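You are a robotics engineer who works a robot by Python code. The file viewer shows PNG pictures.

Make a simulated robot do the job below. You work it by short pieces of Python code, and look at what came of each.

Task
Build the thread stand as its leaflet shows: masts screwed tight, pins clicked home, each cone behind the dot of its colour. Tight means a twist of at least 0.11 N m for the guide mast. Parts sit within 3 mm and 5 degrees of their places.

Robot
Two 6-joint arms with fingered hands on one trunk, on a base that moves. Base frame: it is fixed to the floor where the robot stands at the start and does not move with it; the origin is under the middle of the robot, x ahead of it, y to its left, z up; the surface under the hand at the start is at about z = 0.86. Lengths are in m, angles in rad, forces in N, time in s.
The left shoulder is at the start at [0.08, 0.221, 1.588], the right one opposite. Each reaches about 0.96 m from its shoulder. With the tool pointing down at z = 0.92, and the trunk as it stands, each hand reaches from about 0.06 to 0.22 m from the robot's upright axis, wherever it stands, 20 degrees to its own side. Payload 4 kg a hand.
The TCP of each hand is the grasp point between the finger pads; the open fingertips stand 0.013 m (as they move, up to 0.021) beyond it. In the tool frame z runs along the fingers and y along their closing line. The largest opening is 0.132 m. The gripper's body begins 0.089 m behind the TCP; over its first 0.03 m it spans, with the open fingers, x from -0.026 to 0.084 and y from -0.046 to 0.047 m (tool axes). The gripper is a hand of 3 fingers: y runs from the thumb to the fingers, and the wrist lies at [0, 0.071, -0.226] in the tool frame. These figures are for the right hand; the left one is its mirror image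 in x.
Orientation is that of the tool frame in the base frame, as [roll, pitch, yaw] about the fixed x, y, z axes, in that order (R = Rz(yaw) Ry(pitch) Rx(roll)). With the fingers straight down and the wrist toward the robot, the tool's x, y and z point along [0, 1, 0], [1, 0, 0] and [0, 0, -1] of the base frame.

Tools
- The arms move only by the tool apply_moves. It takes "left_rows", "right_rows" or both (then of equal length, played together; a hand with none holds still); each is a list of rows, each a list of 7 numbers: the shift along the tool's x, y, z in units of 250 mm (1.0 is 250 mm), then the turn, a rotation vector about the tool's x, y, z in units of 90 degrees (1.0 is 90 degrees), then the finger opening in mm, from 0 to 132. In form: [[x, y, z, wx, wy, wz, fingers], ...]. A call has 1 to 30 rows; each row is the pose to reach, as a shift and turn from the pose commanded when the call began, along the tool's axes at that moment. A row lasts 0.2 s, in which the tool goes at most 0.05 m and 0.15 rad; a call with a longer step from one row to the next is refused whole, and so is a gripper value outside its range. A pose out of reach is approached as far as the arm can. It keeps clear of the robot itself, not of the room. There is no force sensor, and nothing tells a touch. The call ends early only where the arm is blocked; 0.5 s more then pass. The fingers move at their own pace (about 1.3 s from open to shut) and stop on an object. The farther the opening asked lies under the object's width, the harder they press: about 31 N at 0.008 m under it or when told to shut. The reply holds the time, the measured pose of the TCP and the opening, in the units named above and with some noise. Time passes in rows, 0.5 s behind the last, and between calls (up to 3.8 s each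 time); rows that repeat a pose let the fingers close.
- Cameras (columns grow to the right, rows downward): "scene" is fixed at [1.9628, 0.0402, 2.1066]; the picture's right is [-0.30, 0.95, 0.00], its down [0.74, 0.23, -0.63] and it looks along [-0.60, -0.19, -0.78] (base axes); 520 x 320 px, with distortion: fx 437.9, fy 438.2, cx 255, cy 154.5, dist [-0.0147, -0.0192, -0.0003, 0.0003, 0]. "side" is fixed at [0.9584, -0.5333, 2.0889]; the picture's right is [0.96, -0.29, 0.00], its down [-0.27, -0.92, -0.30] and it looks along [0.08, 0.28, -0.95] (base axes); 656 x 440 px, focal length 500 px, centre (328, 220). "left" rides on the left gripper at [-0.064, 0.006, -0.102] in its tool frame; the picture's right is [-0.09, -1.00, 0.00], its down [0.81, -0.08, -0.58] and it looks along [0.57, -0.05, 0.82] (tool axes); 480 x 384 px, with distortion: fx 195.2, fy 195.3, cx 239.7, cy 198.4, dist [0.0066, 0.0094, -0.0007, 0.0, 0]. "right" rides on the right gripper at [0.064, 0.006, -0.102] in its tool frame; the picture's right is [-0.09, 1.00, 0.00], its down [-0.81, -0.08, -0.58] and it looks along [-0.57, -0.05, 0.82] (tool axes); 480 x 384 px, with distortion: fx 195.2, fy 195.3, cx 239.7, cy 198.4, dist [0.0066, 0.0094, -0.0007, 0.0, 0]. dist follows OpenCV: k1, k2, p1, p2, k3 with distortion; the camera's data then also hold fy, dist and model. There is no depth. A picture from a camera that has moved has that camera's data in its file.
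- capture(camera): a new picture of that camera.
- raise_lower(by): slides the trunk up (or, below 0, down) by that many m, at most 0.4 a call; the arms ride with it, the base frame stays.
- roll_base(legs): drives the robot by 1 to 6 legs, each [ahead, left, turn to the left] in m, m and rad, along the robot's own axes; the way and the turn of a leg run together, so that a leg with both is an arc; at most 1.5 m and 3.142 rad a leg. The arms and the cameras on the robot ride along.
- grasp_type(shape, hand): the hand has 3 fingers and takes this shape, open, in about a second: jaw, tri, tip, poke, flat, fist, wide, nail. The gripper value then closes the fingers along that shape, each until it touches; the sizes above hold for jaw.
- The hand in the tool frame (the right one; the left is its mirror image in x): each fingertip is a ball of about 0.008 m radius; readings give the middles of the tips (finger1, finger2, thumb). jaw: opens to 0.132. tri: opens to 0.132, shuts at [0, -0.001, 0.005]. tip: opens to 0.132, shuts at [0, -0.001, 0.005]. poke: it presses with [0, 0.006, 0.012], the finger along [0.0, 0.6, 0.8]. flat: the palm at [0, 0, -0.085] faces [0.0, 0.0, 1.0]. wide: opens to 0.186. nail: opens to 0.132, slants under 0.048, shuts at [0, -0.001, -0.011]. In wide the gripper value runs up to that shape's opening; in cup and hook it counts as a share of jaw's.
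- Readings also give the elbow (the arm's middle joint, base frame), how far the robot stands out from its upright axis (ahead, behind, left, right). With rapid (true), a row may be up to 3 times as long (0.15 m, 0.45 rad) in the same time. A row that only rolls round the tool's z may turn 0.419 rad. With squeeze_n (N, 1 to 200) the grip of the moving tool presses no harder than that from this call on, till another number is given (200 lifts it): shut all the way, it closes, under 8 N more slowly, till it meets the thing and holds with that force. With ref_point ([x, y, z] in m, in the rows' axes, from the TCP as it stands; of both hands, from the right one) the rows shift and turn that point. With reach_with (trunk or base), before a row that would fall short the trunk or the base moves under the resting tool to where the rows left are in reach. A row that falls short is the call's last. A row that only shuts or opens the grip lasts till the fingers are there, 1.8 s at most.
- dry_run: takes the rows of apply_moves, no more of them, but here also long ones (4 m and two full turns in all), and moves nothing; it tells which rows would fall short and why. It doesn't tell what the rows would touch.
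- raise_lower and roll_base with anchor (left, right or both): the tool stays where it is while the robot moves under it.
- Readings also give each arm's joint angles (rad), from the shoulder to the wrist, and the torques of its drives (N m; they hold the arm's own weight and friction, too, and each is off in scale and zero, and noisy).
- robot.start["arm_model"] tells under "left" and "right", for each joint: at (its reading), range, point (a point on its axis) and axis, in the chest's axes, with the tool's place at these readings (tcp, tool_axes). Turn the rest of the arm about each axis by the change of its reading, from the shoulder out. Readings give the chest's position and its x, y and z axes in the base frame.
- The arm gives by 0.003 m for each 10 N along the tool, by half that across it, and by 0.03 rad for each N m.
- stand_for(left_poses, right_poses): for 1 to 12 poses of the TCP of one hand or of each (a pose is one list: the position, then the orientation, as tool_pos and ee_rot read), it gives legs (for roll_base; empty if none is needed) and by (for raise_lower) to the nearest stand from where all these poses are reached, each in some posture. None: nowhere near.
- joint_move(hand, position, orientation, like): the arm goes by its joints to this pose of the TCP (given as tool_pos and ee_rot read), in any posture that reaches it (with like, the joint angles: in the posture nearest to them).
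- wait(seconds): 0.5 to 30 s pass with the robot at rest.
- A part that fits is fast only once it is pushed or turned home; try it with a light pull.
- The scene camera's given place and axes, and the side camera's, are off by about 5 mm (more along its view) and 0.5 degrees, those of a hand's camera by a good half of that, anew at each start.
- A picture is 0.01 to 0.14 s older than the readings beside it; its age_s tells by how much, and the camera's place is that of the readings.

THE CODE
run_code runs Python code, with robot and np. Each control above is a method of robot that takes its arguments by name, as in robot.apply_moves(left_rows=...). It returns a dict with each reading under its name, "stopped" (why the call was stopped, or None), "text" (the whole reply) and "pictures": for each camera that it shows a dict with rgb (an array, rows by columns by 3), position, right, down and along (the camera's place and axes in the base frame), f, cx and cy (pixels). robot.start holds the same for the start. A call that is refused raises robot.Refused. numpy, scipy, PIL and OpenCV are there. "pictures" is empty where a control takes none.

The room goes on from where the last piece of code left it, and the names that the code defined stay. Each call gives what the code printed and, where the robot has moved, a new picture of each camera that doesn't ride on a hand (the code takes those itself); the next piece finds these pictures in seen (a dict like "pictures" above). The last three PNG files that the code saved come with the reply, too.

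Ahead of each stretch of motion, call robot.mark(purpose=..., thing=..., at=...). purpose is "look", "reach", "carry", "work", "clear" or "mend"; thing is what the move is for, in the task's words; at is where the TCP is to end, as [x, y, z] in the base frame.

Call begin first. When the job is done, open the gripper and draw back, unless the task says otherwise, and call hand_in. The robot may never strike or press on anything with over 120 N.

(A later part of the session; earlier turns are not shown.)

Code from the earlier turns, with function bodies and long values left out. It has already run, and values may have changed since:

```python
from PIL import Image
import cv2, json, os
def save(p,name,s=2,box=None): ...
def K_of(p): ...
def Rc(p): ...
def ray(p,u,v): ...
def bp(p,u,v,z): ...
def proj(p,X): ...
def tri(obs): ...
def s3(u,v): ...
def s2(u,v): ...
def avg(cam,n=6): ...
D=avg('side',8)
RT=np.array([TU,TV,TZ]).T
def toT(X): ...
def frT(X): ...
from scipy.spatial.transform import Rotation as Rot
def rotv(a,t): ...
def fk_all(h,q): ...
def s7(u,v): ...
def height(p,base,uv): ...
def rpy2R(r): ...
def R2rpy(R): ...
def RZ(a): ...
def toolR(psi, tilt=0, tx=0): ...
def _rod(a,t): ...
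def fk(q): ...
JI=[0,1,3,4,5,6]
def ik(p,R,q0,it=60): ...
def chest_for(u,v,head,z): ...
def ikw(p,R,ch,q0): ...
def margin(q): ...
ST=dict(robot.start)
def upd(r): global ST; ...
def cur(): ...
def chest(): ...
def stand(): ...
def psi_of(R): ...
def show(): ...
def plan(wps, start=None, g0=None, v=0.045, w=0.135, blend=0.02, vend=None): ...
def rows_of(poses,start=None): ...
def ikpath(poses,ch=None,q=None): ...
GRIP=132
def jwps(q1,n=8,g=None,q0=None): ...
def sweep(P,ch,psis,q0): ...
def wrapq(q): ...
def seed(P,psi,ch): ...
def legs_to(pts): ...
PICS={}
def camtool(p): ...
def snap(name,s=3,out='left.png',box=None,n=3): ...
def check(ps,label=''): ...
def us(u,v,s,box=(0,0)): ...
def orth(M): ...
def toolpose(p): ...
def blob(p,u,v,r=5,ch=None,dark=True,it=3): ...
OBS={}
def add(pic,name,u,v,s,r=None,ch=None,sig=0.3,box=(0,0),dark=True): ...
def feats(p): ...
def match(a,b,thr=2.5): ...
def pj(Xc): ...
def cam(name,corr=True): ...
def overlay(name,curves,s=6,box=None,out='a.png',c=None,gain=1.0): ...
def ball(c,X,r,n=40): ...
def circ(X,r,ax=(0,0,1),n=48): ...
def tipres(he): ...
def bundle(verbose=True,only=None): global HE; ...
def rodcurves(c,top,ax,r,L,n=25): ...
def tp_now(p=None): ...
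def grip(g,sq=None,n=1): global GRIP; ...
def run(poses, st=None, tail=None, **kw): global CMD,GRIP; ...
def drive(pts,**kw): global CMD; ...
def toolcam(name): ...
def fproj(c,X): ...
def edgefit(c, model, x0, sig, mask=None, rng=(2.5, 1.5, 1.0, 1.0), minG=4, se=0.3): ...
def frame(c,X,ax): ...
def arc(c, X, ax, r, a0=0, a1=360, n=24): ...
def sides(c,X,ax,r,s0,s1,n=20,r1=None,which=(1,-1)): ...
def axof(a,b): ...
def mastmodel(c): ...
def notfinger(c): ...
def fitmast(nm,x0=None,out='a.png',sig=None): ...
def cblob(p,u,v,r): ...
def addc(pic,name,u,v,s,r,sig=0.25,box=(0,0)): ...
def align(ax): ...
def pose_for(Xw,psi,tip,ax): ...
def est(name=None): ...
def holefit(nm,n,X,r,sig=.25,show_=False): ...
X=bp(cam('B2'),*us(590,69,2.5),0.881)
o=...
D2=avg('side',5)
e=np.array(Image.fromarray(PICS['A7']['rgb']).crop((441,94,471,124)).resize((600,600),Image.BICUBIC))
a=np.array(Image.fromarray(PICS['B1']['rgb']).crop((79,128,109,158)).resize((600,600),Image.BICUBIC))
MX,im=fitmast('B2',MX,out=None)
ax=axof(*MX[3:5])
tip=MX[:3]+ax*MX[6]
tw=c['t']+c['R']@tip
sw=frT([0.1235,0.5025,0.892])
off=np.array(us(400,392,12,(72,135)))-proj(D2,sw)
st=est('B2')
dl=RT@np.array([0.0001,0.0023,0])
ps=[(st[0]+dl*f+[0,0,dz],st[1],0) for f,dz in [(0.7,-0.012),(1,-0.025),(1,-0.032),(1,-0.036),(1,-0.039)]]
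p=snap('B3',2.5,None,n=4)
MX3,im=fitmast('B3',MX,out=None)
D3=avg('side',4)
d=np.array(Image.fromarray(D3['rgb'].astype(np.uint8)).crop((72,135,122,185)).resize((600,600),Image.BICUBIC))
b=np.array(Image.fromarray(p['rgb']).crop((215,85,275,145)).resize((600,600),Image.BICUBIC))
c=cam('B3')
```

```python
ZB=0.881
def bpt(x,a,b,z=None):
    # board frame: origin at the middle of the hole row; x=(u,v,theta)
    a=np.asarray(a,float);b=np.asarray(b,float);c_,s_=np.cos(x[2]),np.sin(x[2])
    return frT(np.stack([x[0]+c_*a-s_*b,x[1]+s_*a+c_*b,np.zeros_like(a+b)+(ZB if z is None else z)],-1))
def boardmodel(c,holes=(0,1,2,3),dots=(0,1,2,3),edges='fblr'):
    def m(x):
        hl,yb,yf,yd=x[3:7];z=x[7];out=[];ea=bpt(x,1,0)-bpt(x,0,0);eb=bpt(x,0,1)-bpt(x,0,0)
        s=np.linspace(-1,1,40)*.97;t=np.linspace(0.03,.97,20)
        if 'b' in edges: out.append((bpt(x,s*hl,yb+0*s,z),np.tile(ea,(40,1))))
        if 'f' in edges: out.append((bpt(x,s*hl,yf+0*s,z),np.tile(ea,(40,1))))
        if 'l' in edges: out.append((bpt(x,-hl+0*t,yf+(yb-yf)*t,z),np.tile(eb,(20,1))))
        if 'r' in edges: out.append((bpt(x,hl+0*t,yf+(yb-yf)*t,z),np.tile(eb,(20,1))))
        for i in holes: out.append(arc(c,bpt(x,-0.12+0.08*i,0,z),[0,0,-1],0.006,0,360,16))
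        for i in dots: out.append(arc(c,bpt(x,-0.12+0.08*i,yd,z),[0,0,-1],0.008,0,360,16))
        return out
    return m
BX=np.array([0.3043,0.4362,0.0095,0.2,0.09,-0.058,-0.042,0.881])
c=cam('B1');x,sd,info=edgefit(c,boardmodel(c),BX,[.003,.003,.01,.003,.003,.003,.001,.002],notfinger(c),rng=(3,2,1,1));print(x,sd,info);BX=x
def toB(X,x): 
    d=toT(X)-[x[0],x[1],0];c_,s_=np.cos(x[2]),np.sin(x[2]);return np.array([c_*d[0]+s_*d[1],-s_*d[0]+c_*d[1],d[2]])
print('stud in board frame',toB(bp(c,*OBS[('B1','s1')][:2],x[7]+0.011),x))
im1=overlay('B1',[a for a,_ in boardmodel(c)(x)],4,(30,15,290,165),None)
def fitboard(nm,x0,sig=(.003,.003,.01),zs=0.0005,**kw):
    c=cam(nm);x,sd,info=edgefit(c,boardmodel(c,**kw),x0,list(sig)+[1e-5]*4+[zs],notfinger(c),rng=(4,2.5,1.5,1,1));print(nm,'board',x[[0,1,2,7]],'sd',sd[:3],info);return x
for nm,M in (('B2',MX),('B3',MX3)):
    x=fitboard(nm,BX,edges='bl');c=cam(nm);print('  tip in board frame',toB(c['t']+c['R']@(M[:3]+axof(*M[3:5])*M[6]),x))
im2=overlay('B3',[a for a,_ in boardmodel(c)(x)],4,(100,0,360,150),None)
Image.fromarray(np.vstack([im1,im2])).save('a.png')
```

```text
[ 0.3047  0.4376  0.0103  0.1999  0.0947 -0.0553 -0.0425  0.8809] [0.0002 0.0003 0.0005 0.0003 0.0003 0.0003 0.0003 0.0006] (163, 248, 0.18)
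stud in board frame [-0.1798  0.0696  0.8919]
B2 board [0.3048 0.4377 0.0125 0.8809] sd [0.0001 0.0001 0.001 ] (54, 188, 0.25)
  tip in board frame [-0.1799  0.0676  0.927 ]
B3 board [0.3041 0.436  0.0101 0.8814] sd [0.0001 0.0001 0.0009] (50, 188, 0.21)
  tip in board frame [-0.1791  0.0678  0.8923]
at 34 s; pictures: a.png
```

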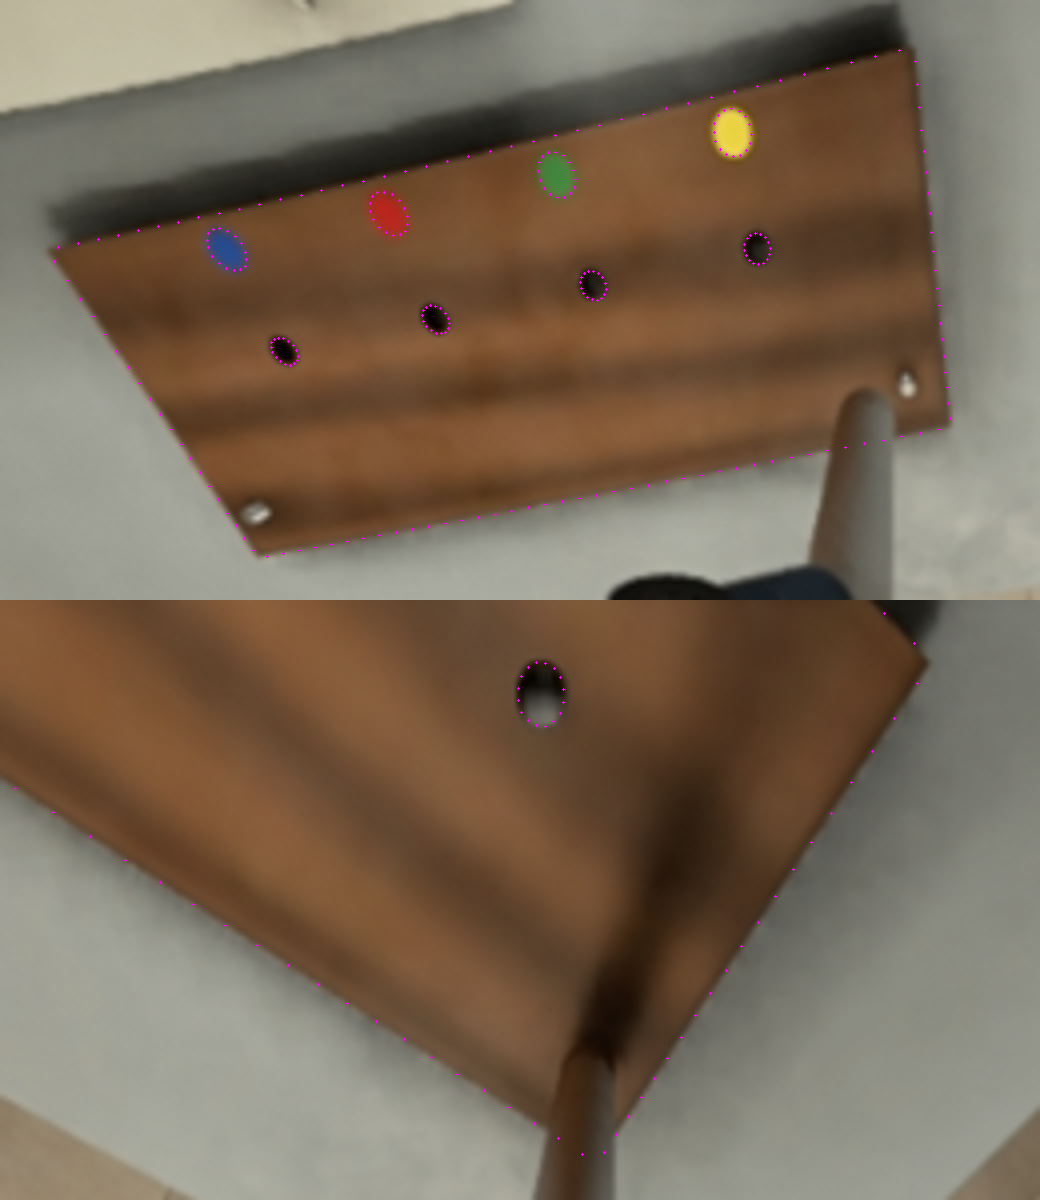

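```python
def jac_w():
    q=np.array(ST['left_joint angles']);pp,RR,pts,axs=fk(q);ch=chest()
    J=np.r_[np.cross(axs[JI],pp-pts[JI]).T,axs[JI].T];return J
def turnposes(st,piv,deg,dz=0,step=0.14):
    n=int(np.ceil(abs(np.radians(deg))/step))+1;prof=np.ones(n);prof[0]=.5;prof[-1]=.5;c=np.cumsum(prof)/prof.sum();out=[]
    for s in c:
        Rr=RZ(np.radians(deg)*s);out.append((piv+Rr@(st[0]-piv)+[0,0,dz*s],Rr@st[1],GRIP))
    return out
def status(tag=''):
    p,R=cur();e=Rot.from_matrix(R@CMD[1].T).as_rotvec()
    print(tag,'psi %.1f'%psi_of(R),'TCP',toT(p),'lag mm',np.round(1000*(p-CMD[0])@RT,1),'rot lag',np.round(e@RT,4),'tau',ST['left_joint torques'][3:],'w',ST['left_grip_width'],'tips',np.round(np.array(ST['left_fingertips'])*1000,1).tolist())
robot.mark(purpose='work',thing='guide mast',at=list(map(float,CMD[0])))
PIV=CMD[0]+CMD[1]@np.array([0.0003,0.0037,0.004])
status()
ps=turnposes(CMD,PIV,-104,dz=0.0005);check(ps)
r=run(ps,CMD);status();p=snap('B4',2,'b.png');MX4,im=fitmast('B4',MX3,out=None)
x=fitboard('B4',BX,edges='blf');c=cam('B4');print('  tip in board frame',toB(c['t']+c['R']@(MX4[:3]+axof(*MX4[3:5])*MX4[6]),x))
overlay('B4',[a for a,_ in boardmodel(c)(x)],4,(130,0,400,250),'a.png');
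```

```text
psi 27.0 TCP [0.1206 0.5014 1.0534] lag mm [ 0.1 -2.4  4.5] rot lag [ 0.001   0.0015 -0.0005] tau [4.86, -0.2, 0.64, 0.12] w 0.0083 tips [[-11.9, 11.3, 3.9], [12.0, 12.7, 4.1], [-0.6, -11.1, 3.8]]
 rows 14 ikerr 0.0000 margin 0.11 q4min 0.83 qend [ 1.4356  0.4447  0.      1.2727 -0.1233 -1.0768 -2.8922]
 psi -77.0 TCP [0.1228 0.5092 1.0545] lag mm [ 0.3 -0.4  5.1] rot lag [ 0.008   0.0002 -0.0002] tau [5.67, 0.28, 0.72, 0.15] w 0.0083 tips [[-11.9, 11.3, 3.9], [12.0, 12.7, 4.1], [-0.6, -11.1, 3.8]]
B4 [ 0.0028  0.0047 -0.0175 -0.0229 -0.0429  0.0092  0.1797  0.005   0.0167] (90, 118, 0.3) 
   sd [0.0007 0.0001 0.0008 0.0025 0.0005 0.0001 0.0007 0.0001 0.0002] tip [-0.0014 -0.003   0.1619]
B4 board [0.3013 0.4378 0.0095 0.8814] sd [0.0001 0.0001 0.0008] (72, 228, 0.29)
  tip in board frame [-0.1734  0.0707  0.8911]
at 37 s; pictures: scene, side, b.png, a.png
```

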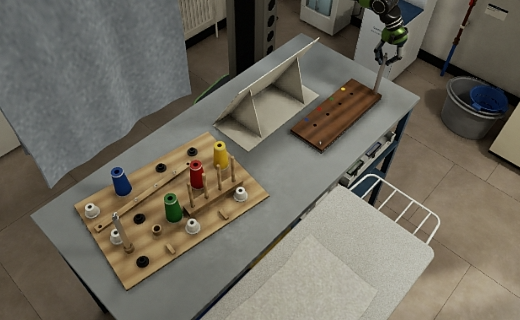

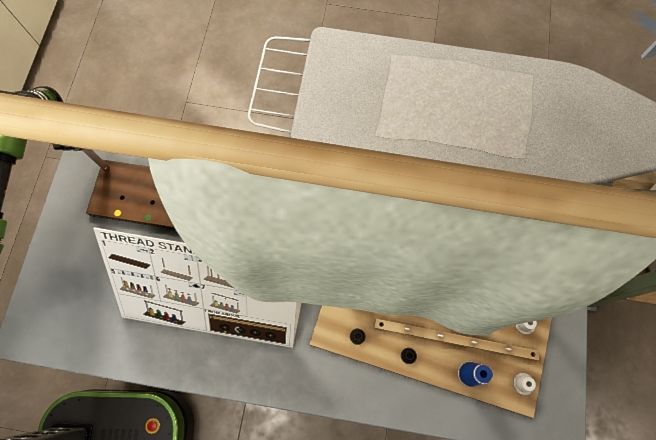

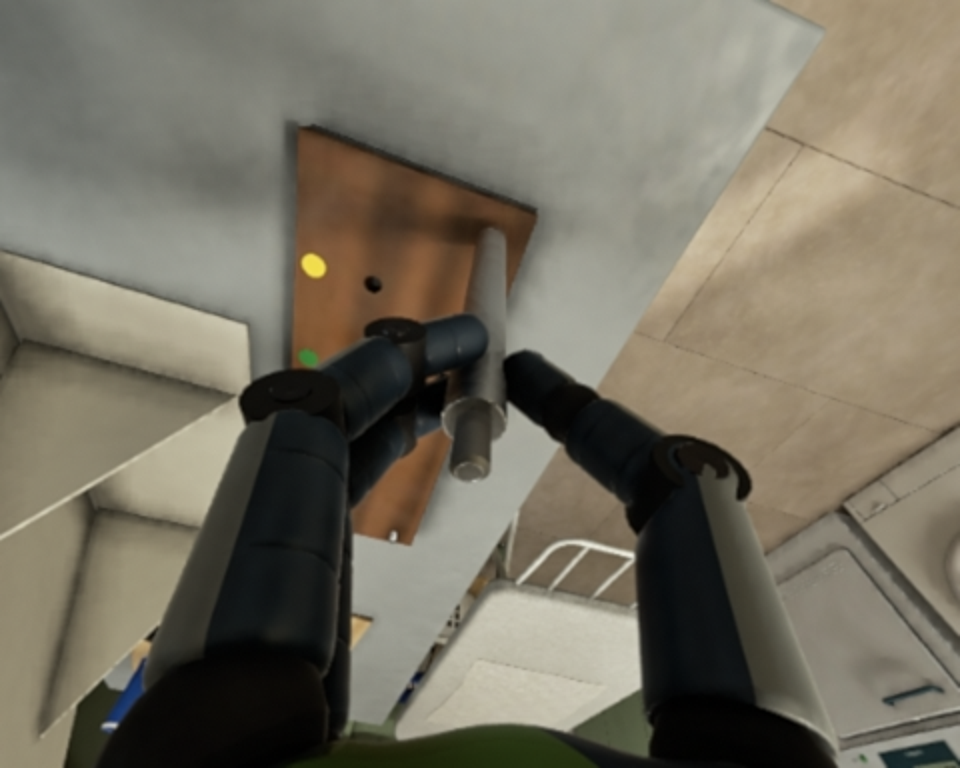

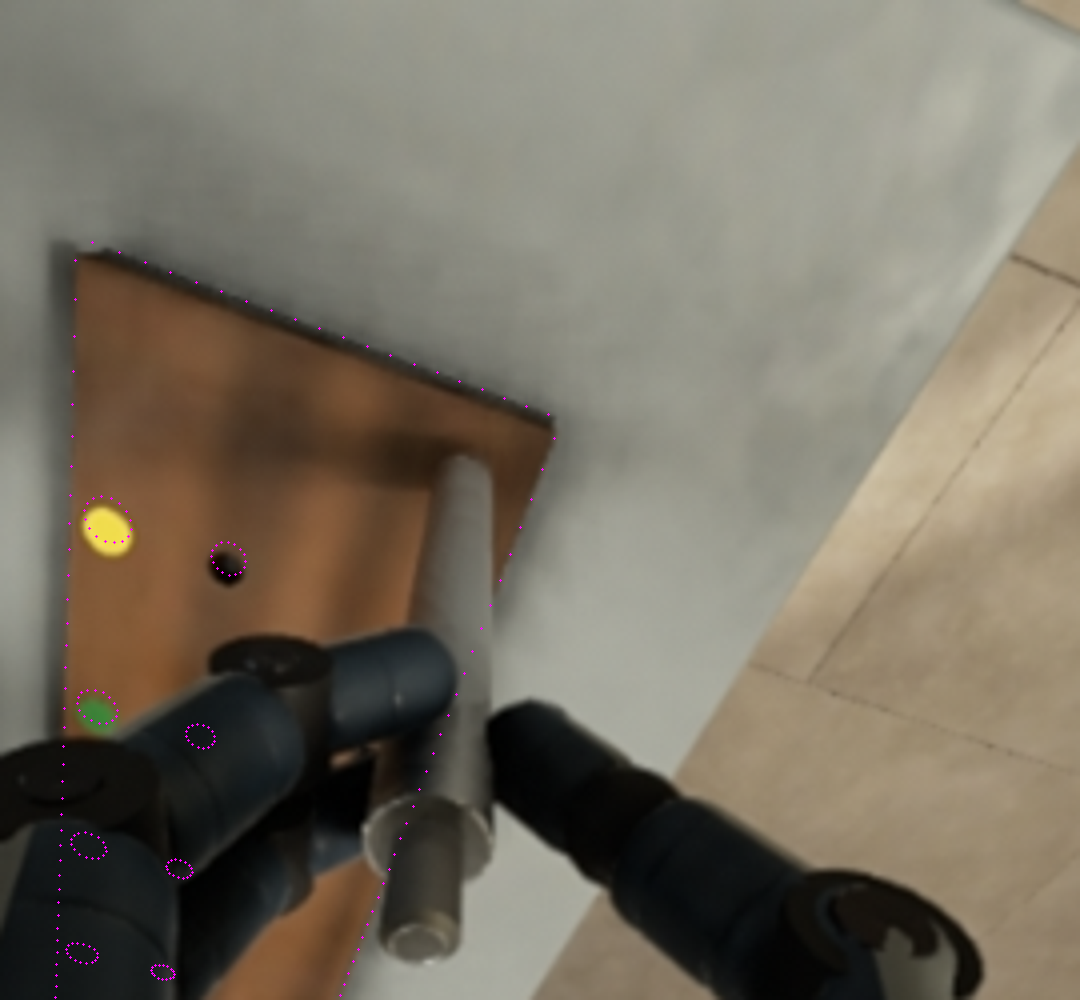

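```python
def tipB(nm,M,x): c=cam(nm);return toB(c['t']+c['R']@(M[:3]+axof(*M[3:5])*M[6]),x)
x=fitboard('B4',BX,edges='bf',holes=(0,),dots=(0,));print(tipB('B4',MX4,x))
MX4,im=fitmast('B4',[0.001,0.005,-0.0185,-0.03,-0.045,0.0088,0.18,0.0048,0.0162],out=None,sig=[.0004,.003,.0015,.05,.05,.0002,.0003,.0002,.0005]);print(tipB('B4',MX4,x))
c=cam('B4');print('axis',RT.T@c['R']@axof(*MX4[3:5]))
D4=avg('side',4)
d=np.array(Image.fromarray(D4['rgb'].astype(np.uint8)).crop((72,135,122,185)).resize((600,600),Image.BICUBIC))
b=overlay('B4',[circ(bpt(x,-0.18,0.0697,0.892),0.0088),circ(bpt(x,-0.18,0.0697,0.881),0.0088,n=16)],15,(226,100,266,140),None,gain=1.3)
d0=np.array(Image.fromarray(D['rgb'].astype(np.uint8)).crop((72,135,122,185)).resize((600,600),Image.BICUBIC))
x3=fitboard('B3',BX,edges='bl');b3=overlay('B3',[circ(bpt(x3,-0.18,0.0697,0.892),0.0088)],15,(226,100,266,140),None,gain=1.8)
Image.fromarray(np.vstack([np.hstack([b,d]),np.hstack([b3,d0])])).save('a.png')
```

```text
B4 board [0.3058 0.4378 0.0099 0.881 ] sd [0.0002 0.0001 0.0008] (63, 112, 0.28)
[-0.1778  0.0708  0.8911]
B4 [ 0.0014  0.0048 -0.0192 -0.0183 -0.043   0.0091  0.1799  0.0049  0.0164] (89, 118, 0.31) 
   sd [0.0004 0.     0.0005 0.0017 0.0005 0.0001 0.0003 0.0001 0.0002] tip [-0.0019 -0.0029  0.1605]
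[-0.1784  0.0707  0.8926]
axis [ 0.0123  0.0061 -0.9999]
B3 board [0.3041 0.436  0.0101 0.8814] sd [0.0001 0.0001 0.0009] (50, 188, 0.21)
at 37 s; pictures: a.png
```

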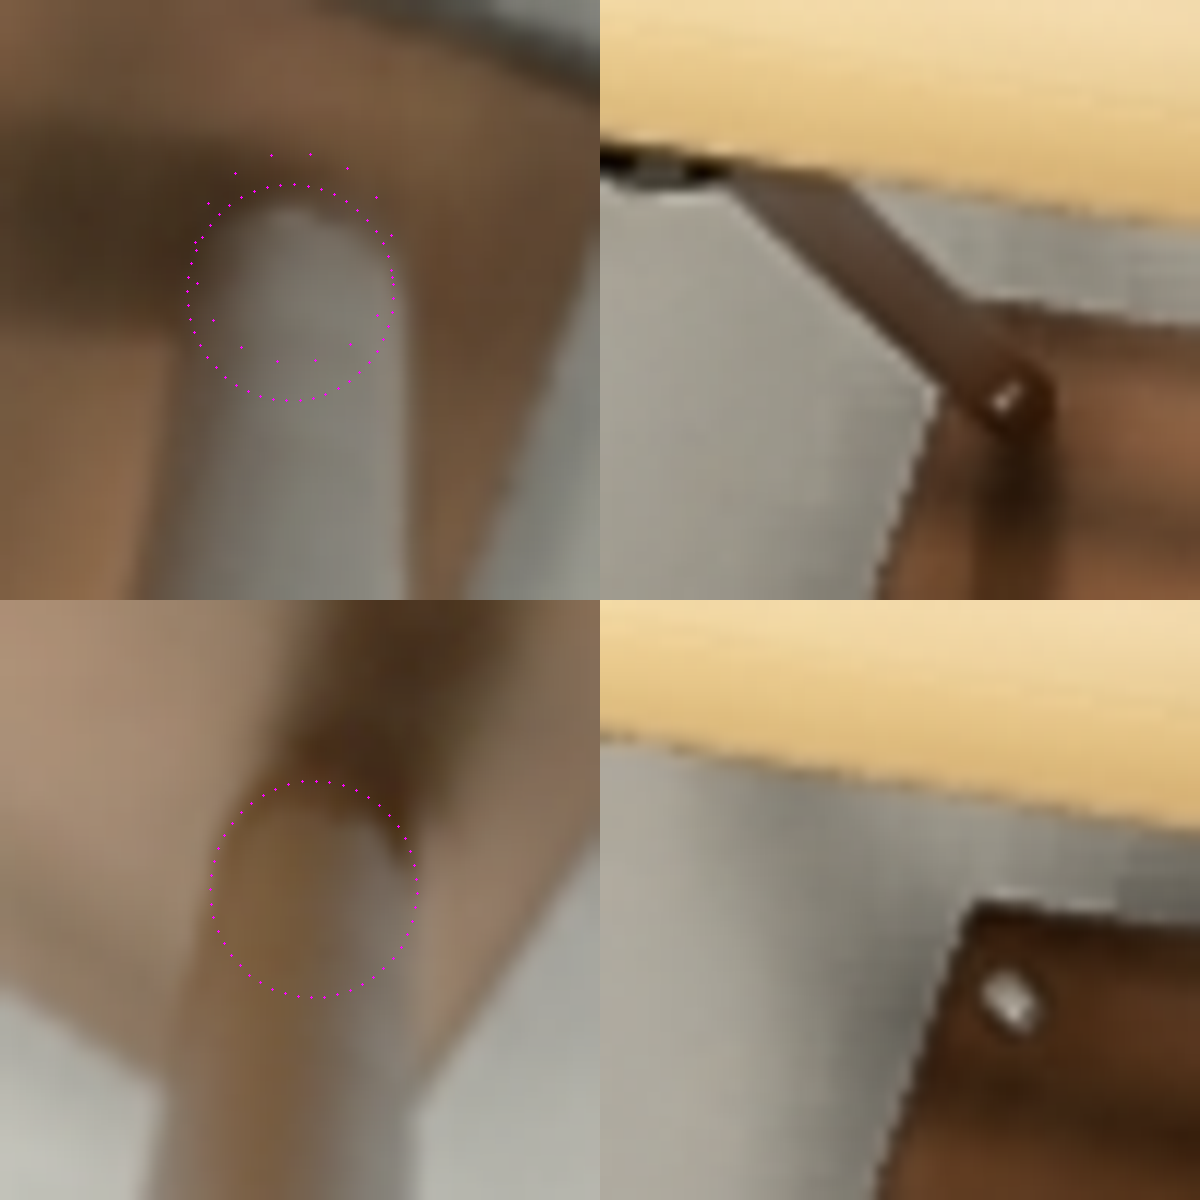

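```python
def shift(a,b,box):
    A=a['rgb'].astype(np.float32).mean(2)[box[1]:box[3],box[0]:box[2]];B=b['rgb'].astype(np.float32).mean(2)[box[1]:box[3],box[0]:box[2]]
    W=np.eye(2,3,dtype=np.float32)
    try: _,W=cv2.findTransformECC(A,B,W,cv2.MOTION_TRANSLATION,(3,100,1e-5),None,1)
    except Exception as e: return None
    return W[:,2].round(2)
C0=CMD
ps=[(C0[0]+[0,0,dz],C0[1],0) for dz in (0.004,0.0085)]
r=run(ps,CMD);status();p=snap('B5',2,None,n=4);D5=avg('side',4)
print('meas z',toolpose(PICS['B4'])[0][2],toolpose(p)[0][2])
print('hand cam: board corner',shift(PICS['B4'],p,(255,92,280,125)),'yellow dot',shift(PICS['B4'],p,(144,120,170,146)),'table corner',shift(PICS['B4'],p,(395,2,425,30)),'leaflet foot',shift(PICS['B4'],p,(110,150,130,175)),'peg',shift(PICS['B4'],p,(220,215,250,245)))
print('side cam: board corner',shift(D4,D5,(80,205,100,222)),'ydot',shift(D4,D5,(108,203,128,220)))
MX5,im=fitmast('B5',MX4,out=None,sig=[.0004,.003,.0015,.05,.05,.0002,.0003,.0002,.0005])
x=fitboard('B5',BX,edges='bf',holes=(0,),dots=(0,));print(tipB('B5',MX5,x))
b=np.array(Image.fromarray(p['rgb']).crop((226,100,266,140)).resize((600,600),Image.BICUBIC))
d=np.array(Image.fromarray(D5['rgb'].astype(np.uint8)).crop((72,135,122,185)).resize((600,600),Image.BICUBIC))
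Image.fromarray(np.hstack([b,d])).save('a.png')
```

```text
psi -76.9 TCP [0.1231 0.5077 1.0539] lag mm [ 0.6 -2.  -4. ] rot lag [-0.0017  0.0021  0.0006] tau [10.24, 0.23, 0.77, 0.19] w 0.0078 tips [[-11.9, 11.3, 3.9], [12.0, 12.7, 4.1], [-0.1, -10.7, 3.9]]
meas z 1.0530092353649796 1.0535024911072364
hand cam: board corner [1.11 0.41] yellow dot [1.86 0.06] table corner [1.88 0.69] leaflet foot [ 2.46 -0.11] peg [ 0.22 -1.72]
side cam: board corner [0.02 0.04] ydot [-0.  0.]
B5 [ 0.0015  0.0046 -0.0175 -0.018  -0.0511  0.0091  0.1798  0.0049  0.0168] (84, 118, 0.24) 
   sd [0.0004 0.     0.0005 0.0017 0.0005 0.0001 0.0003 0.0001 0.0002] tip [-0.0017 -0.0046  0.162 ]
B5 board [0.305  0.4369 0.0109 0.881 ] sd [0.0002 0.0001 0.0008] (56, 112, 0.26)
[-0.1785  0.0704  0.8915]
at 38 s; pictures: scene, side, a.png
```

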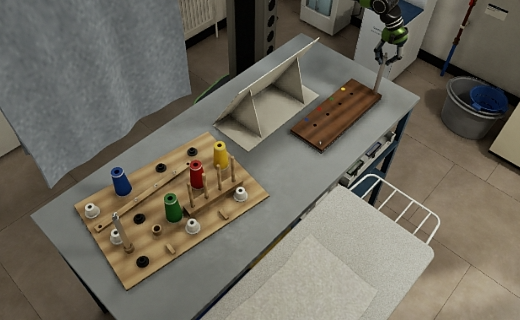

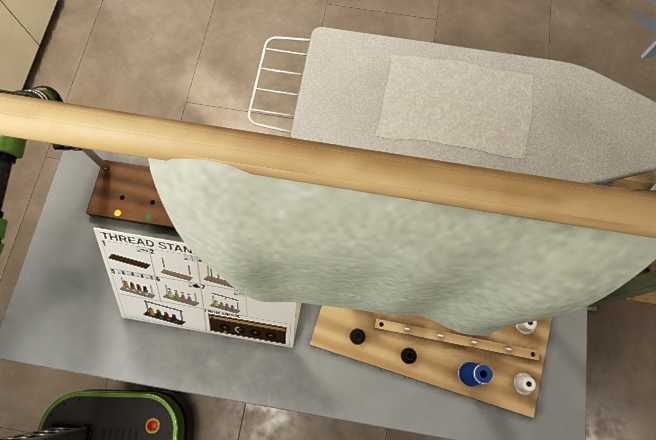

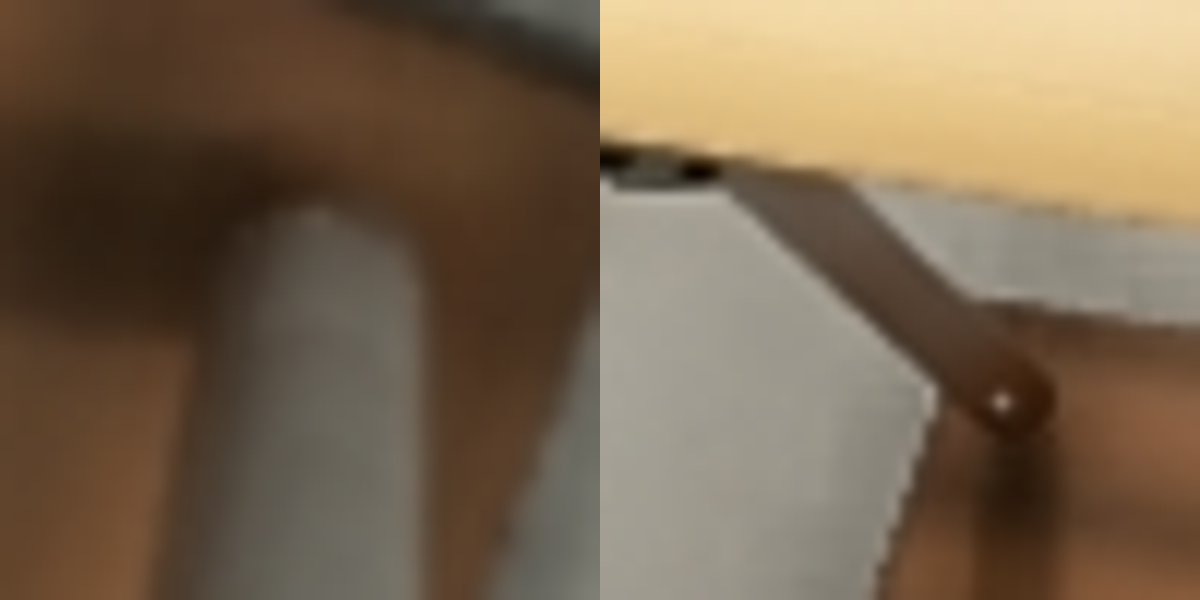

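```python
STUD1=bpt(BX,-0.18,0.0697);print(toT(STUD1))
GC=np.array([0.0005,0.0038,0.0])
def strokerange(X,z,ch=None):
    ch=ch or chest();q=np.array(ST['left_joint angles']);ok=[]
    q,e=seed([*toT(X)[:2],z],-80,ch)
    for psi in range(-84,270,4):
        q,e=ikw(*pose_for([X[0],X[1],z],psi,GC,np.array([0,0,1.])),ch,q)
        if e<1e-3 and margin(q)>0.04 and q[3]>0.4: ok.append(psi)
        elif ok: break
    return ok[0],ok[-1],q
for z in (1.06,1.05,1.045,1.04,1.03): print(z,strokerange(STUD1,z))
```

```text
[0.124  0.5054 0.881 ]
1.06 (-80, 44, array([ 1.3703,  0.8515,  0.    ,  0.5887, -0.4572, -1.9759, -0.7444]))
1.05 (-80, 56, array([ 1.3883,  0.9632,  0.    ,  0.3379, -0.3284, -1.9188, -0.5007]))
1.045 (-80, 52, array([ 1.3821,  0.9575,  0.    ,  0.3337, -0.3646, -1.8889, -0.5581]))
1.04 (-80, 48, array([ 1.3761,  0.9474,  0.    ,  0.3385, -0.3997, -1.8613, -0.6156]))
1.03 (-80, 40, array([ 1.3649,  0.9177,  0.    ,  0.3668, -0.4664, -1.8086, -0.7309]))
at 38 s; pictures: none, as the robot has not moved
```

```python
UP=np.array([0,0,1.])
def rollrows(a0,a1,g,dz0=0,dz1=0,step=0.36):
    n=int(np.ceil(abs(a1-a0)/step))+1;prof=np.ones(n);prof[0]=.5;prof[-1]=.5;c=np.cumsum(prof)/prof.sum()
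    return [[0,0,float((dz0+(dz1-dz0)*s)/0.25),0,0,float((a0+(a1-a0)*s)/(np.pi/2)),g] for s in c]
def cycle(back,fwd,feed=0.001,sq=20,open_first=True,gopen=26):
    # at the stroke's end: open, roll back by `back` deg, shut, roll clockwise by `fwd` deg
    global CMD,GRIP
    b=-np.radians(back);f=b+np.radians(fwd)
    rows=([[0,0,0,0,0,0,gopen]] if open_first else [])+rollrows(0,b,gopen)+[[0,0,0,0,0,float(b/(np.pi/2)),0]]+rollrows(b,f,0,0,feed)
    r=upd(robot.apply_moves(left_rows=rows,ref_point=list(map(float,GC)),squeeze_n=sq));GRIP=0
    piv=CMD[0]+CMD[1]@GC;R=CMD[1]@rotv([0,0,1],f);CMD=(piv-R@GC+CMD[1][:,2]*feed,R)
    if r['stopped'] or 'short' in r['text']: print(r['text'])
    return r
def mastz(nm,M):
    M,im=fitmast(nm,M,out=None,sig=[.0008,.003,.003,.05,.05,.0001,.0003,.0001,.0002]);c=cam(nm);print('   shoulder',toT(c['t']+c['R']@M[:3]),'axis',RT.T@c['R']@axof(*M[3:5]));return M
pz=pose_for([STUD1[0],STUD1[1],1.05],-79,GC,UP)
ps=[(CMD[0]+[0,0,-0.004],CMD[1],0),(CMD[0]+[0,0,-0.004],CMD[1],26),(*pz,26)]
r=run(ps,CMD);status();p=snap('B6',2,'a.png')
M=mastz('B6',[0.0005,0.004,-0.022,0,0,0.009,0.18,0.0049,0.0166])
r=cycle(125,125,open_first=False);status();p=snap('B7',2,'b.png');M=mastz('B7',M)
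```

```text
psi -78.9 TCP [0.1236 0.5091 1.0516] lag mm [0.9 0.  1.6] rot lag [-0.0045 -0.0009  0.0026] tau [7.28, -0.48, 0.84, -0.15] w 0.0259 tips [[-12.0, 20.7, 6.0], [12.3, 20.7, 4.7], [0.4, -22.3, 4.7]]
B6 [ 0.0014  0.0026 -0.0198  0.0038 -0.0059  0.0091  0.1799  0.005   0.0165] (113, 118, 0.28) 
   sd [0.0004 0.0001 0.0005 0.0018 0.0005 0.0001 0.0003 0.0001 0.0001] tip [0.0021 0.0015 0.1601]
   shoulder [0.1256 0.5062 1.0707] axis [ 0.0041  0.0029 -1.    ]
 psi -79.1 TCP [0.1234 0.5091 1.0494] lag mm [0.6 0.  0.4] rot lag [ 0.0023 -0.0036 -0.0024] tau [7.39, 0.41, 0.92, 0.14] w 0.0096 tips [[-12.2, 7.9, 4.0], [12.0, 13.2, 5.0], [0.6, -9.7, 3.2]]
B7 [ 0.0024  0.0033 -0.0207  0.0087 -0.0019  0.0091  0.1798  0.005   0.0166] (90, 118, 0.31) 
   sd [0.0005 0.0001 0.0005 0.0018 0.0005 0.0001 0.0003 0.0001 0.0001] tip [0.004  0.003  0.1591]
   shoulder [0.1252 0.5058 1.07  ] axis [ 0.0108  0.0058 -0.9999]
at 45 s; pictures: scene, side, a.png, b.png
```

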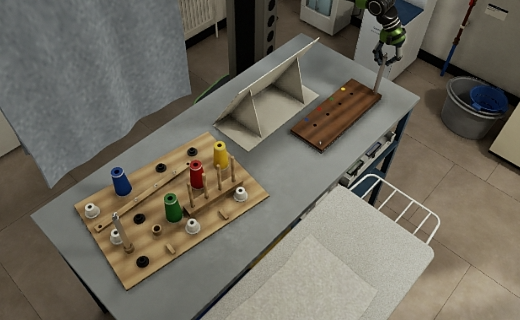

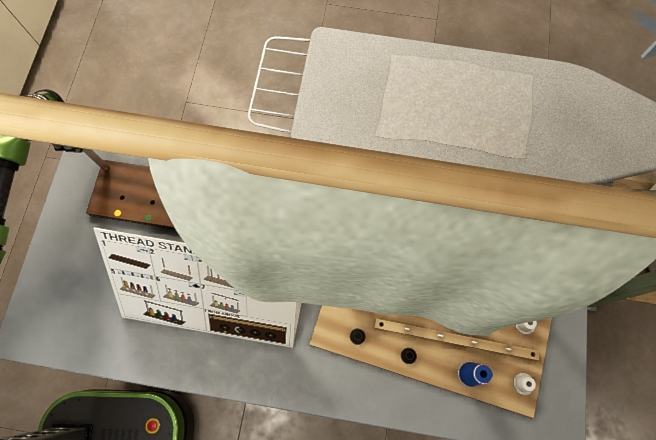

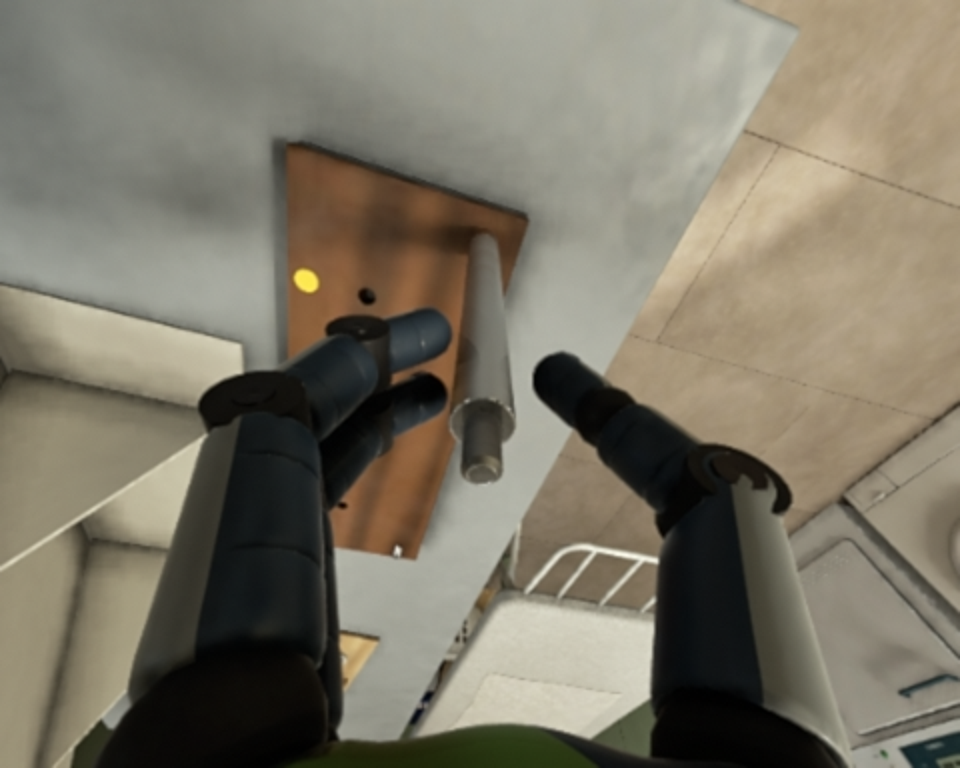

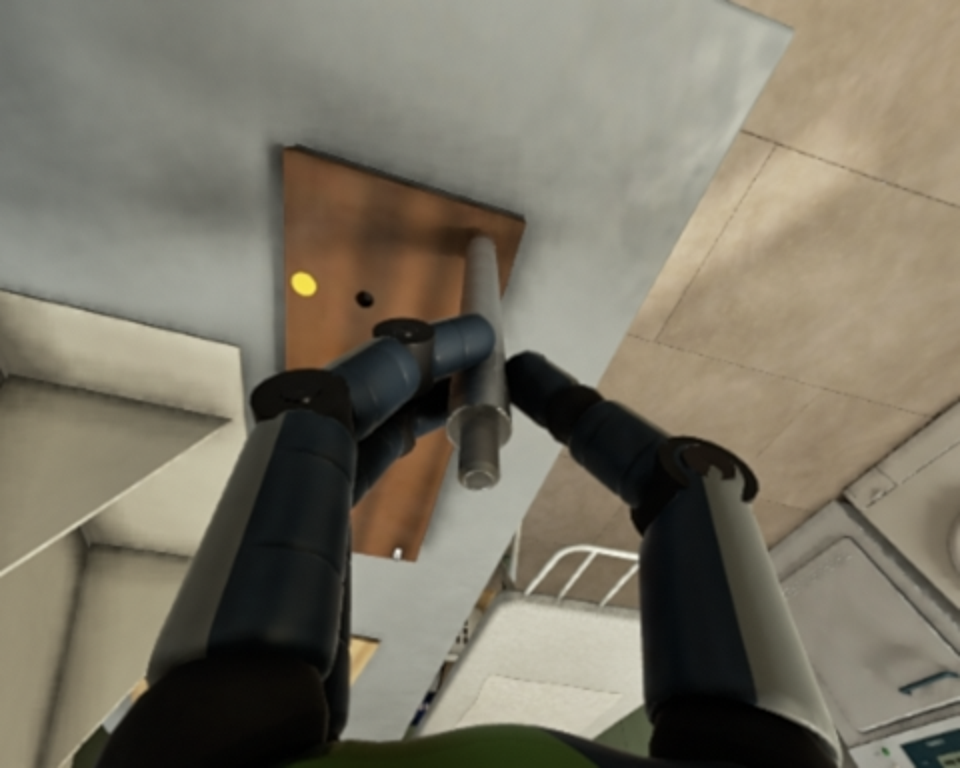

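```python
def cycle(back,fwd,feed=0.0008,sq=20,open_first=True,gopen=26,piv=None):
    global CMD,GRIP
    b=-np.radians(back);f=b+np.radians(fwd)
    p0=CMD[0]+CMD[1]@GC;d=np.zeros(3) if piv is None else CMD[1].T@(np.array(piv)-p0)
    rows=([[0,0,0,0,0,0,gopen]] if open_first else [])+rollrows(0,b,gopen)+[[0,0,0,0,0,float(b/(np.pi/2)),0]]+rollrows(b,f,0,0,feed)
    k=1 if open_first else 0
    rows=np.array(rows,float);rows[k:,:3]+=d/0.25
    if np.linalg.norm(d)>0: rows[k,5]=max(rows[k,5],-0.13/(np.pi/2))
    r=upd(robot.apply_moves(left_rows=rows.tolist(),ref_point=list(map(float,GC)),squeeze_n=sq));GRIP=0
    R=CMD[1]@rotv([0,0,1],f);CMD=(p0+CMD[1]@d-R@GC+CMD[1][:,2]*feed,R)
    if r['stopped'] or 'short' in r['text']: print(r['text'])
    return r
GC=np.array([0.0002,0.0035,0])
r=cycle(125,125,piv=frT([0.1251,0.5058,1.0495]));status();p=snap('B8',2,None);M=mastz('B8',M)
r=cycle(125,125);status();p=snap('B9',2,'b.png');M=mastz('B9',M)
for a,b in (('B7','B8'),('B8','B9')): print('corner',shift(PICS[a],PICS[b],(250,97,275,125)),'dot',shift(PICS[a],PICS[b],(140,130,165,155)),'peg',shift(PICS[a],PICS[b],(225,225,255,250)))
```

```text
psi -79.4 TCP [0.1239 0.5087 1.0501] lag mm [-0.3 -0.5  1.4] rot lag [ 0.0012  0.0023 -0.0074] tau [8.67, 0.64, 1.57, 0.33] w 0.0096 tips [[-12.7, 9.0, 4.6], [12.9, 13.2, 5.3], [-0.5, -12.0, 3.0]]
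B8 [ 0.0016  0.0025 -0.0199  0.0063 -0.0004  0.0092  0.1798  0.005   0.0168] (89, 118, 0.3) 
   sd [0.0005 0.0001 0.0005 0.0019 0.0005 0.0001 0.0003 0.0001 0.0001] tip [0.0028 0.0024 0.1599]
   shoulder [0.1253 0.5057 1.0693] axis [ 0.0044  0.0022 -1.    ]
 psi -79.2 TCP [0.1232 0.5099 1.047 ] lag mm [-1.   0.7 -0.9] rot lag [ 0.0014  0.0064 -0.0034] tau [8.92, 0.46, 1.49, 0.2] w 0.0074 tips [[-11.1, 9.3, 3.7], [12.9, 13.2, 5.3], [-0.5, -12.0, 3.0]]
B9 [ 0.0018  0.0028 -0.0206  0.0129 -0.0003  0.0092  0.1798  0.005   0.0169] (90, 118, 0.26) 
   sd [0.0004 0.0001 0.0005 0.0018 0.0005 0.0001 0.0003 0.0001 0.0001] tip [0.0041 0.0027 0.1591]
   shoulder [0.1257 0.5064 1.0679] axis [ 0.0069  0.0035 -1.    ]
corner [ 0.26 -0.36] dot [0.44 0.12] peg [ 1.8  -1.69]
corner [-0.46  1.05] dot [-0.67  0.62] peg [-0.58  1.03]
at 58 s; pictures: scene, side, b.png
```

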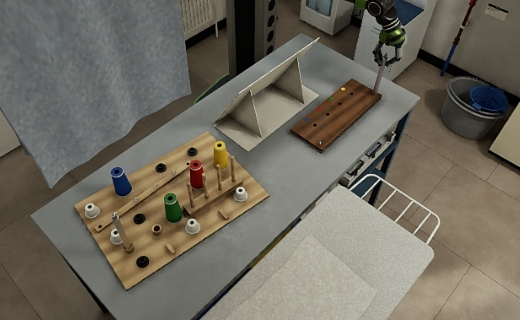

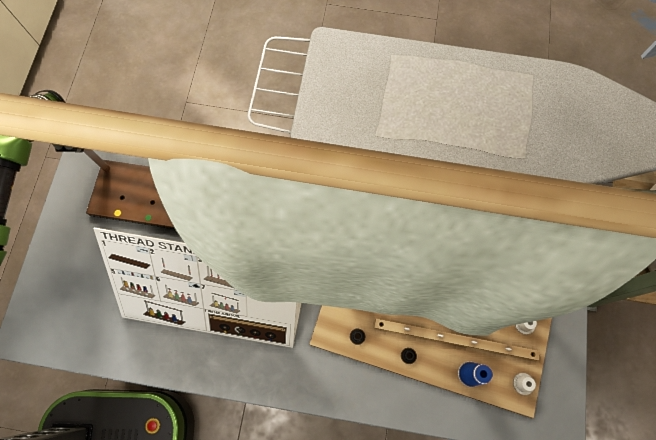

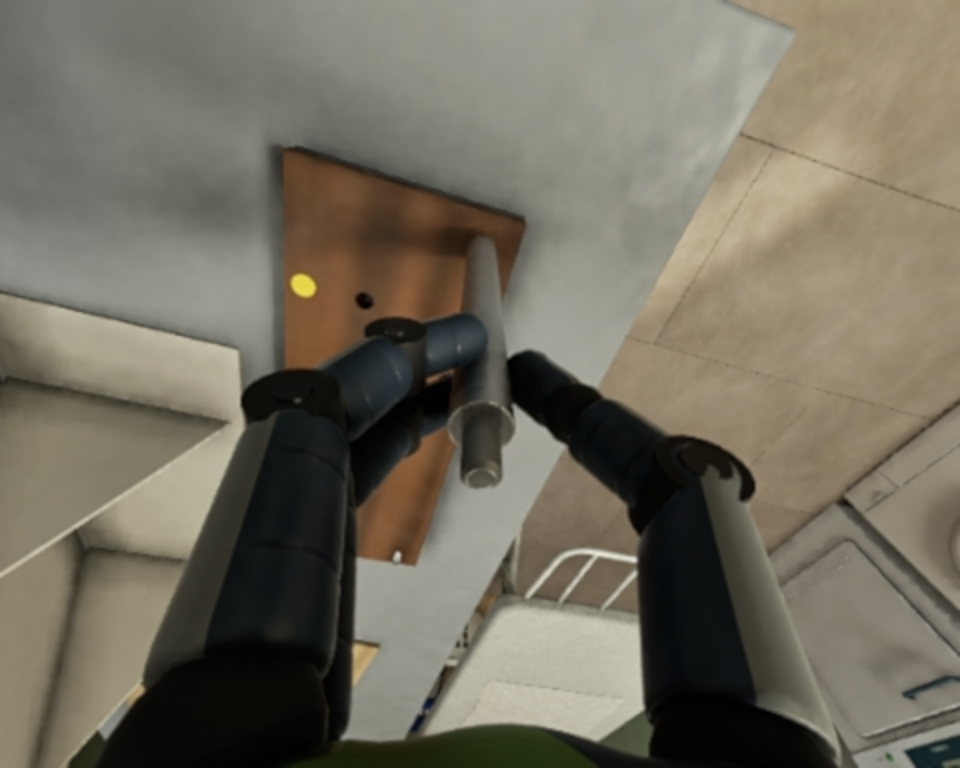

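```python
ch=chest()
for beta in (3,5,7,9):
  for z in (1.045,1.035,1.025):
    axb=np.array([0,-np.sin(np.radians(beta)),np.cos(np.radians(beta))]);q=np.array(ST['left_joint angles']);Q=[];E=[]
    for psi in range(-78,250,4):
        q,e=ikw(*pose_for(frT([0.1251,0.5058,z]),psi,GC+[0,0,0.004],axb),ch,q);Q.append(q);E.append(e)
    Q=np.array(Q);print(beta,z,'err %.4f'%max(E),'q4min %.2f'%Q[:,3].min(),'q6min %.2f'%Q[:,5].min(),'q7',Q[0,6].round(2),Q[-1,6].round(2),'max dq/dpsi',(np.abs(np.diff(Q,axis=0)).max(0)/np.radians(4)).round(2))
```

```text
3 1.045 err 0.0000 q4min 0.33 q6min -1.96 q7 -2.9 2.62 max dq/dpsi [0.1  0.24 0.   0.46 0.72 0.49 1.21]
3 1.035 err 0.1334 q4min 0.23 q6min -2.04 q7 -2.9 2.61 max dq/dpsi [0.1  1.78 0.   3.21 0.73 2.08 1.24]
3 1.025 err 0.1807 q4min 0.23 q6min -2.00 q7 -2.89 2.6 max dq/dpsi [0.1  3.77 0.   4.3  0.74 4.43 1.49]
5 1.045 err 0.0000 q4min 0.53 q6min -2.01 q7 -2.91 2.63 max dq/dpsi [0.08 0.19 0.   0.34 0.67 0.48 1.18]
5 1.035 err 0.0000 q4min 0.45 q6min -1.95 q7 -2.9 2.62 max dq/dpsi [0.08 0.2  0.   0.37 0.68 0.48 1.21]
5 1.025 err 0.0000 q4min 0.28 q6min -1.88 q7 -2.9 2.61 max dq/dpsi [0.08 0.22 0.   0.43 0.69 0.47 1.23]
7 1.045 err 0.0000 q4min 0.65 q6min -2.04 q7 -2.91 2.64 max dq/dpsi [0.07 0.15 0.   0.27 0.62 0.46 1.16]
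7 1.035 err 0.0000 q4min 0.59 q6min -1.99 q7 -2.91 2.63 max dq/dpsi [0.07 0.16 0.   0.29 0.63 0.46 1.18]
7 1.025 err 0.0000 q4min 0.52 q6min -1.94 q7 -2.91 2.62 max dq/dpsi [0.07 0.17 0.   0.31 0.64 0.46 1.2 ]
9 1.045 err 0.0000 q4min 0.74 q6min -2.05 q7 -2.92 2.65 max dq/dpsi [0.05 0.12 0.   0.21 0.57 0.45 1.13]
9 1.035 err 0.0000 q4min 0.69 q6min -2.01 q7 -2.92 2.64 max dq/dpsi [0.05 0.12 0.   0.22 0.58 0.44 1.15]
9 1.025 err 0.0000 q4min 0.64 q6min -1.97 q7 -2.91 2.63 max dq/dpsi [0.05 0.13 0.   0.23 0.59 0.44 1.17]
at 58 s; pictures: none, as the robot has not moved
```

```python
BETA=np.radians(6);AXB=np.array([0,-np.sin(BETA),np.cos(BETA)]);GCB=np.array([0.0002,0.0035,0.004])
def spin(X,z0,z1,psi0,psi1,g,ax0=None,step=0.30):
    n=int(np.ceil(abs(np.radians(psi1-psi0))/step))+1;prof=np.ones(n);prof[0]=.5;prof[-1]=.5;c=np.cumsum(prof)/prof.sum();out=[]
    for s in c:
        a=AXB if ax0 is None else ax0+(AXB-ax0)*min(1,s*3);a=a/np.linalg.norm(a);sz=s if ax0 is None else min(1,s*3)
        out.append((*pose_for([X[0],X[1],z0+(z1-z0)*sz],psi0+(psi1-psi0)*s,GCB,a),g))
    return out
def runref(poses,ref,**kw):
    global CMD,GRIP
    st=CMD;a=(st[0]+st[1]@ref,st[1]);rows=rows_of([(p+R@ref,R,g) for p,R,g in poses],a)
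    r=upd(robot.apply_moves(left_rows=rows,ref_point=list(map(float,ref)),**kw));CMD=poses[-1][:2];GRIP=poses[-1][2]
    if r['stopped'] or 'short' in r['text']: print(r['text'])
    return r
AX1=frT([0.1251,0.5058,0]);zc=(CMD[0]+CMD[1]@GCB)[2]
back=[(*CMD,26)]+spin(AX1,zc,1.029,-79,246,26,ax0=UP)
fw=spin(AX1,1.029,1.0268,246,-78,0)
check(back+fw)
d=robot.dry_run(left_rows=rows_of(back,CMD));print(d['text'])
```

```text
rows 41 ikerr 0.0000 margin 0.07 q4min 0.47 qend [ 1.4247  0.4863  0.      1.162  -0.1346 -1.0678 -2.9038]
left hand would fall short: row 13, 14, 15, 16, 17, 18, 19, 20, 21 (row 13: joint 6 at its end (1 is at the shoulder); short by 0.001 m and 2.775 rad; another posture of the arm reaches the last pose; with reach_with the robot looks for a place from which the rows are in reach)
left fingertips at the last pose, as now bent (base frame): [[0.548, 0.127, 1.031], [0.562, 0.108, 1.03], [0.573, 0.132, 1.029]]
at 58 s; pictures: scene, side
```

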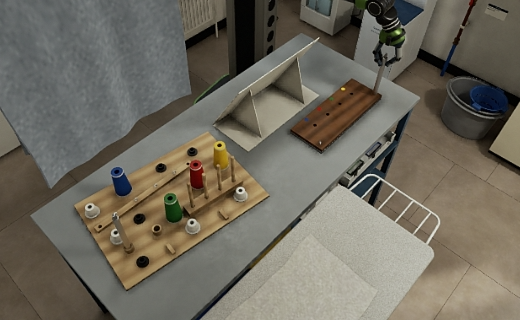

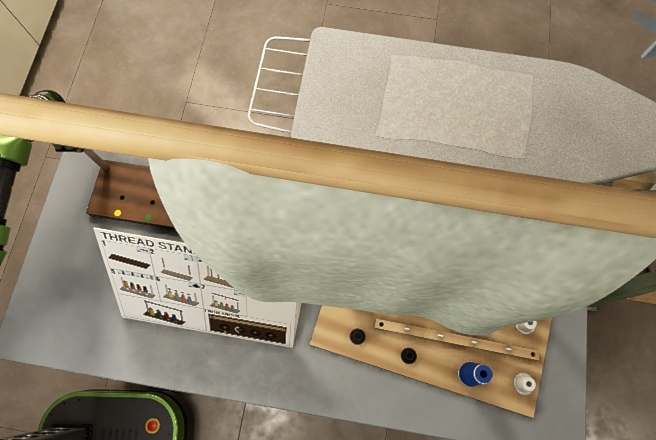

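```python
def rows_of(poses,start=None):
    p0,R0=start or cur();out=[];prev=np.zeros(3)
    for p,R,g in poses:
        rv=Rot.from_matrix(R0.T@R).as_rotvec();a=np.linalg.norm(rv)
        if a>1e-6:
            alt=rv/a*(a-2*np.pi)
            if np.linalg.norm(alt-prev)<np.linalg.norm(rv-prev): rv=alt
        prev=rv;out.append([*map(float,R0.T@(p-p0)/0.25),*map(float,rv/(np.pi/2)),float(np.clip(g,0,132))])
    return out
rr_=np.array(rows_of(back,CMD));print(np.linalg.norm(np.diff(rr_[:,3:6],axis=0),axis=1)*np.pi/2)
d=robot.dry_run(left_rows=rows_of(back,CMD));print(d['text'])
if 'would fall short' not in d['text']:
    r=runref(back,GCB,rapid=True);status();p=snap('B10',2,'a.png')
    M=mastz('B10',[0.0005,0.008,-0.035,0,-0.105,0.0091,0.18,0.005,0.0168])
```

```text
[0.1495 0.299  0.299  0.299  0.299  0.2991 0.299  0.2988 0.2989 0.2989 0.2991 0.2992 0.2996 0.3001 0.3011 0.3033 0.3082 0.322  0.3692 0.2415]
every row is in reach
left fingertips at the last pose, as now bent (base frame): [[0.548, 0.127, 1.031], [0.562, 0.108, 1.03], [0.573, 0.132, 1.029]]
 psi -114.1 TCP [0.1266 0.5081 1.0331] lag mm [ 0.1 -1.4  0.5] rot lag [-0.007  -0.0013 -0.0005] tau [6.6, -0.24, 0.69, -0.02] w 0.0252 tips [[-12.3, 20.8, 5.5], [11.9, 20.9, 5.7], [-0.1, -23.0, 3.6]]
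B10 [ 0.0011  0.0072 -0.0346 -0.0049 -0.1099  0.0093  0.1799  0.0051  0.0168] (107, 118, 0.36) 
   sd [0.0004 0.     0.0004 0.0019 0.0006 0.0001 0.0003 0.0001 0.0001] tip [ 0.0003 -0.0124  0.1442]
   shoulder [0.1263 0.5052 1.068 ] axis [-0.0009 -0.0002 -1.    ]
at 64 s; pictures: scene, side, a.png
```

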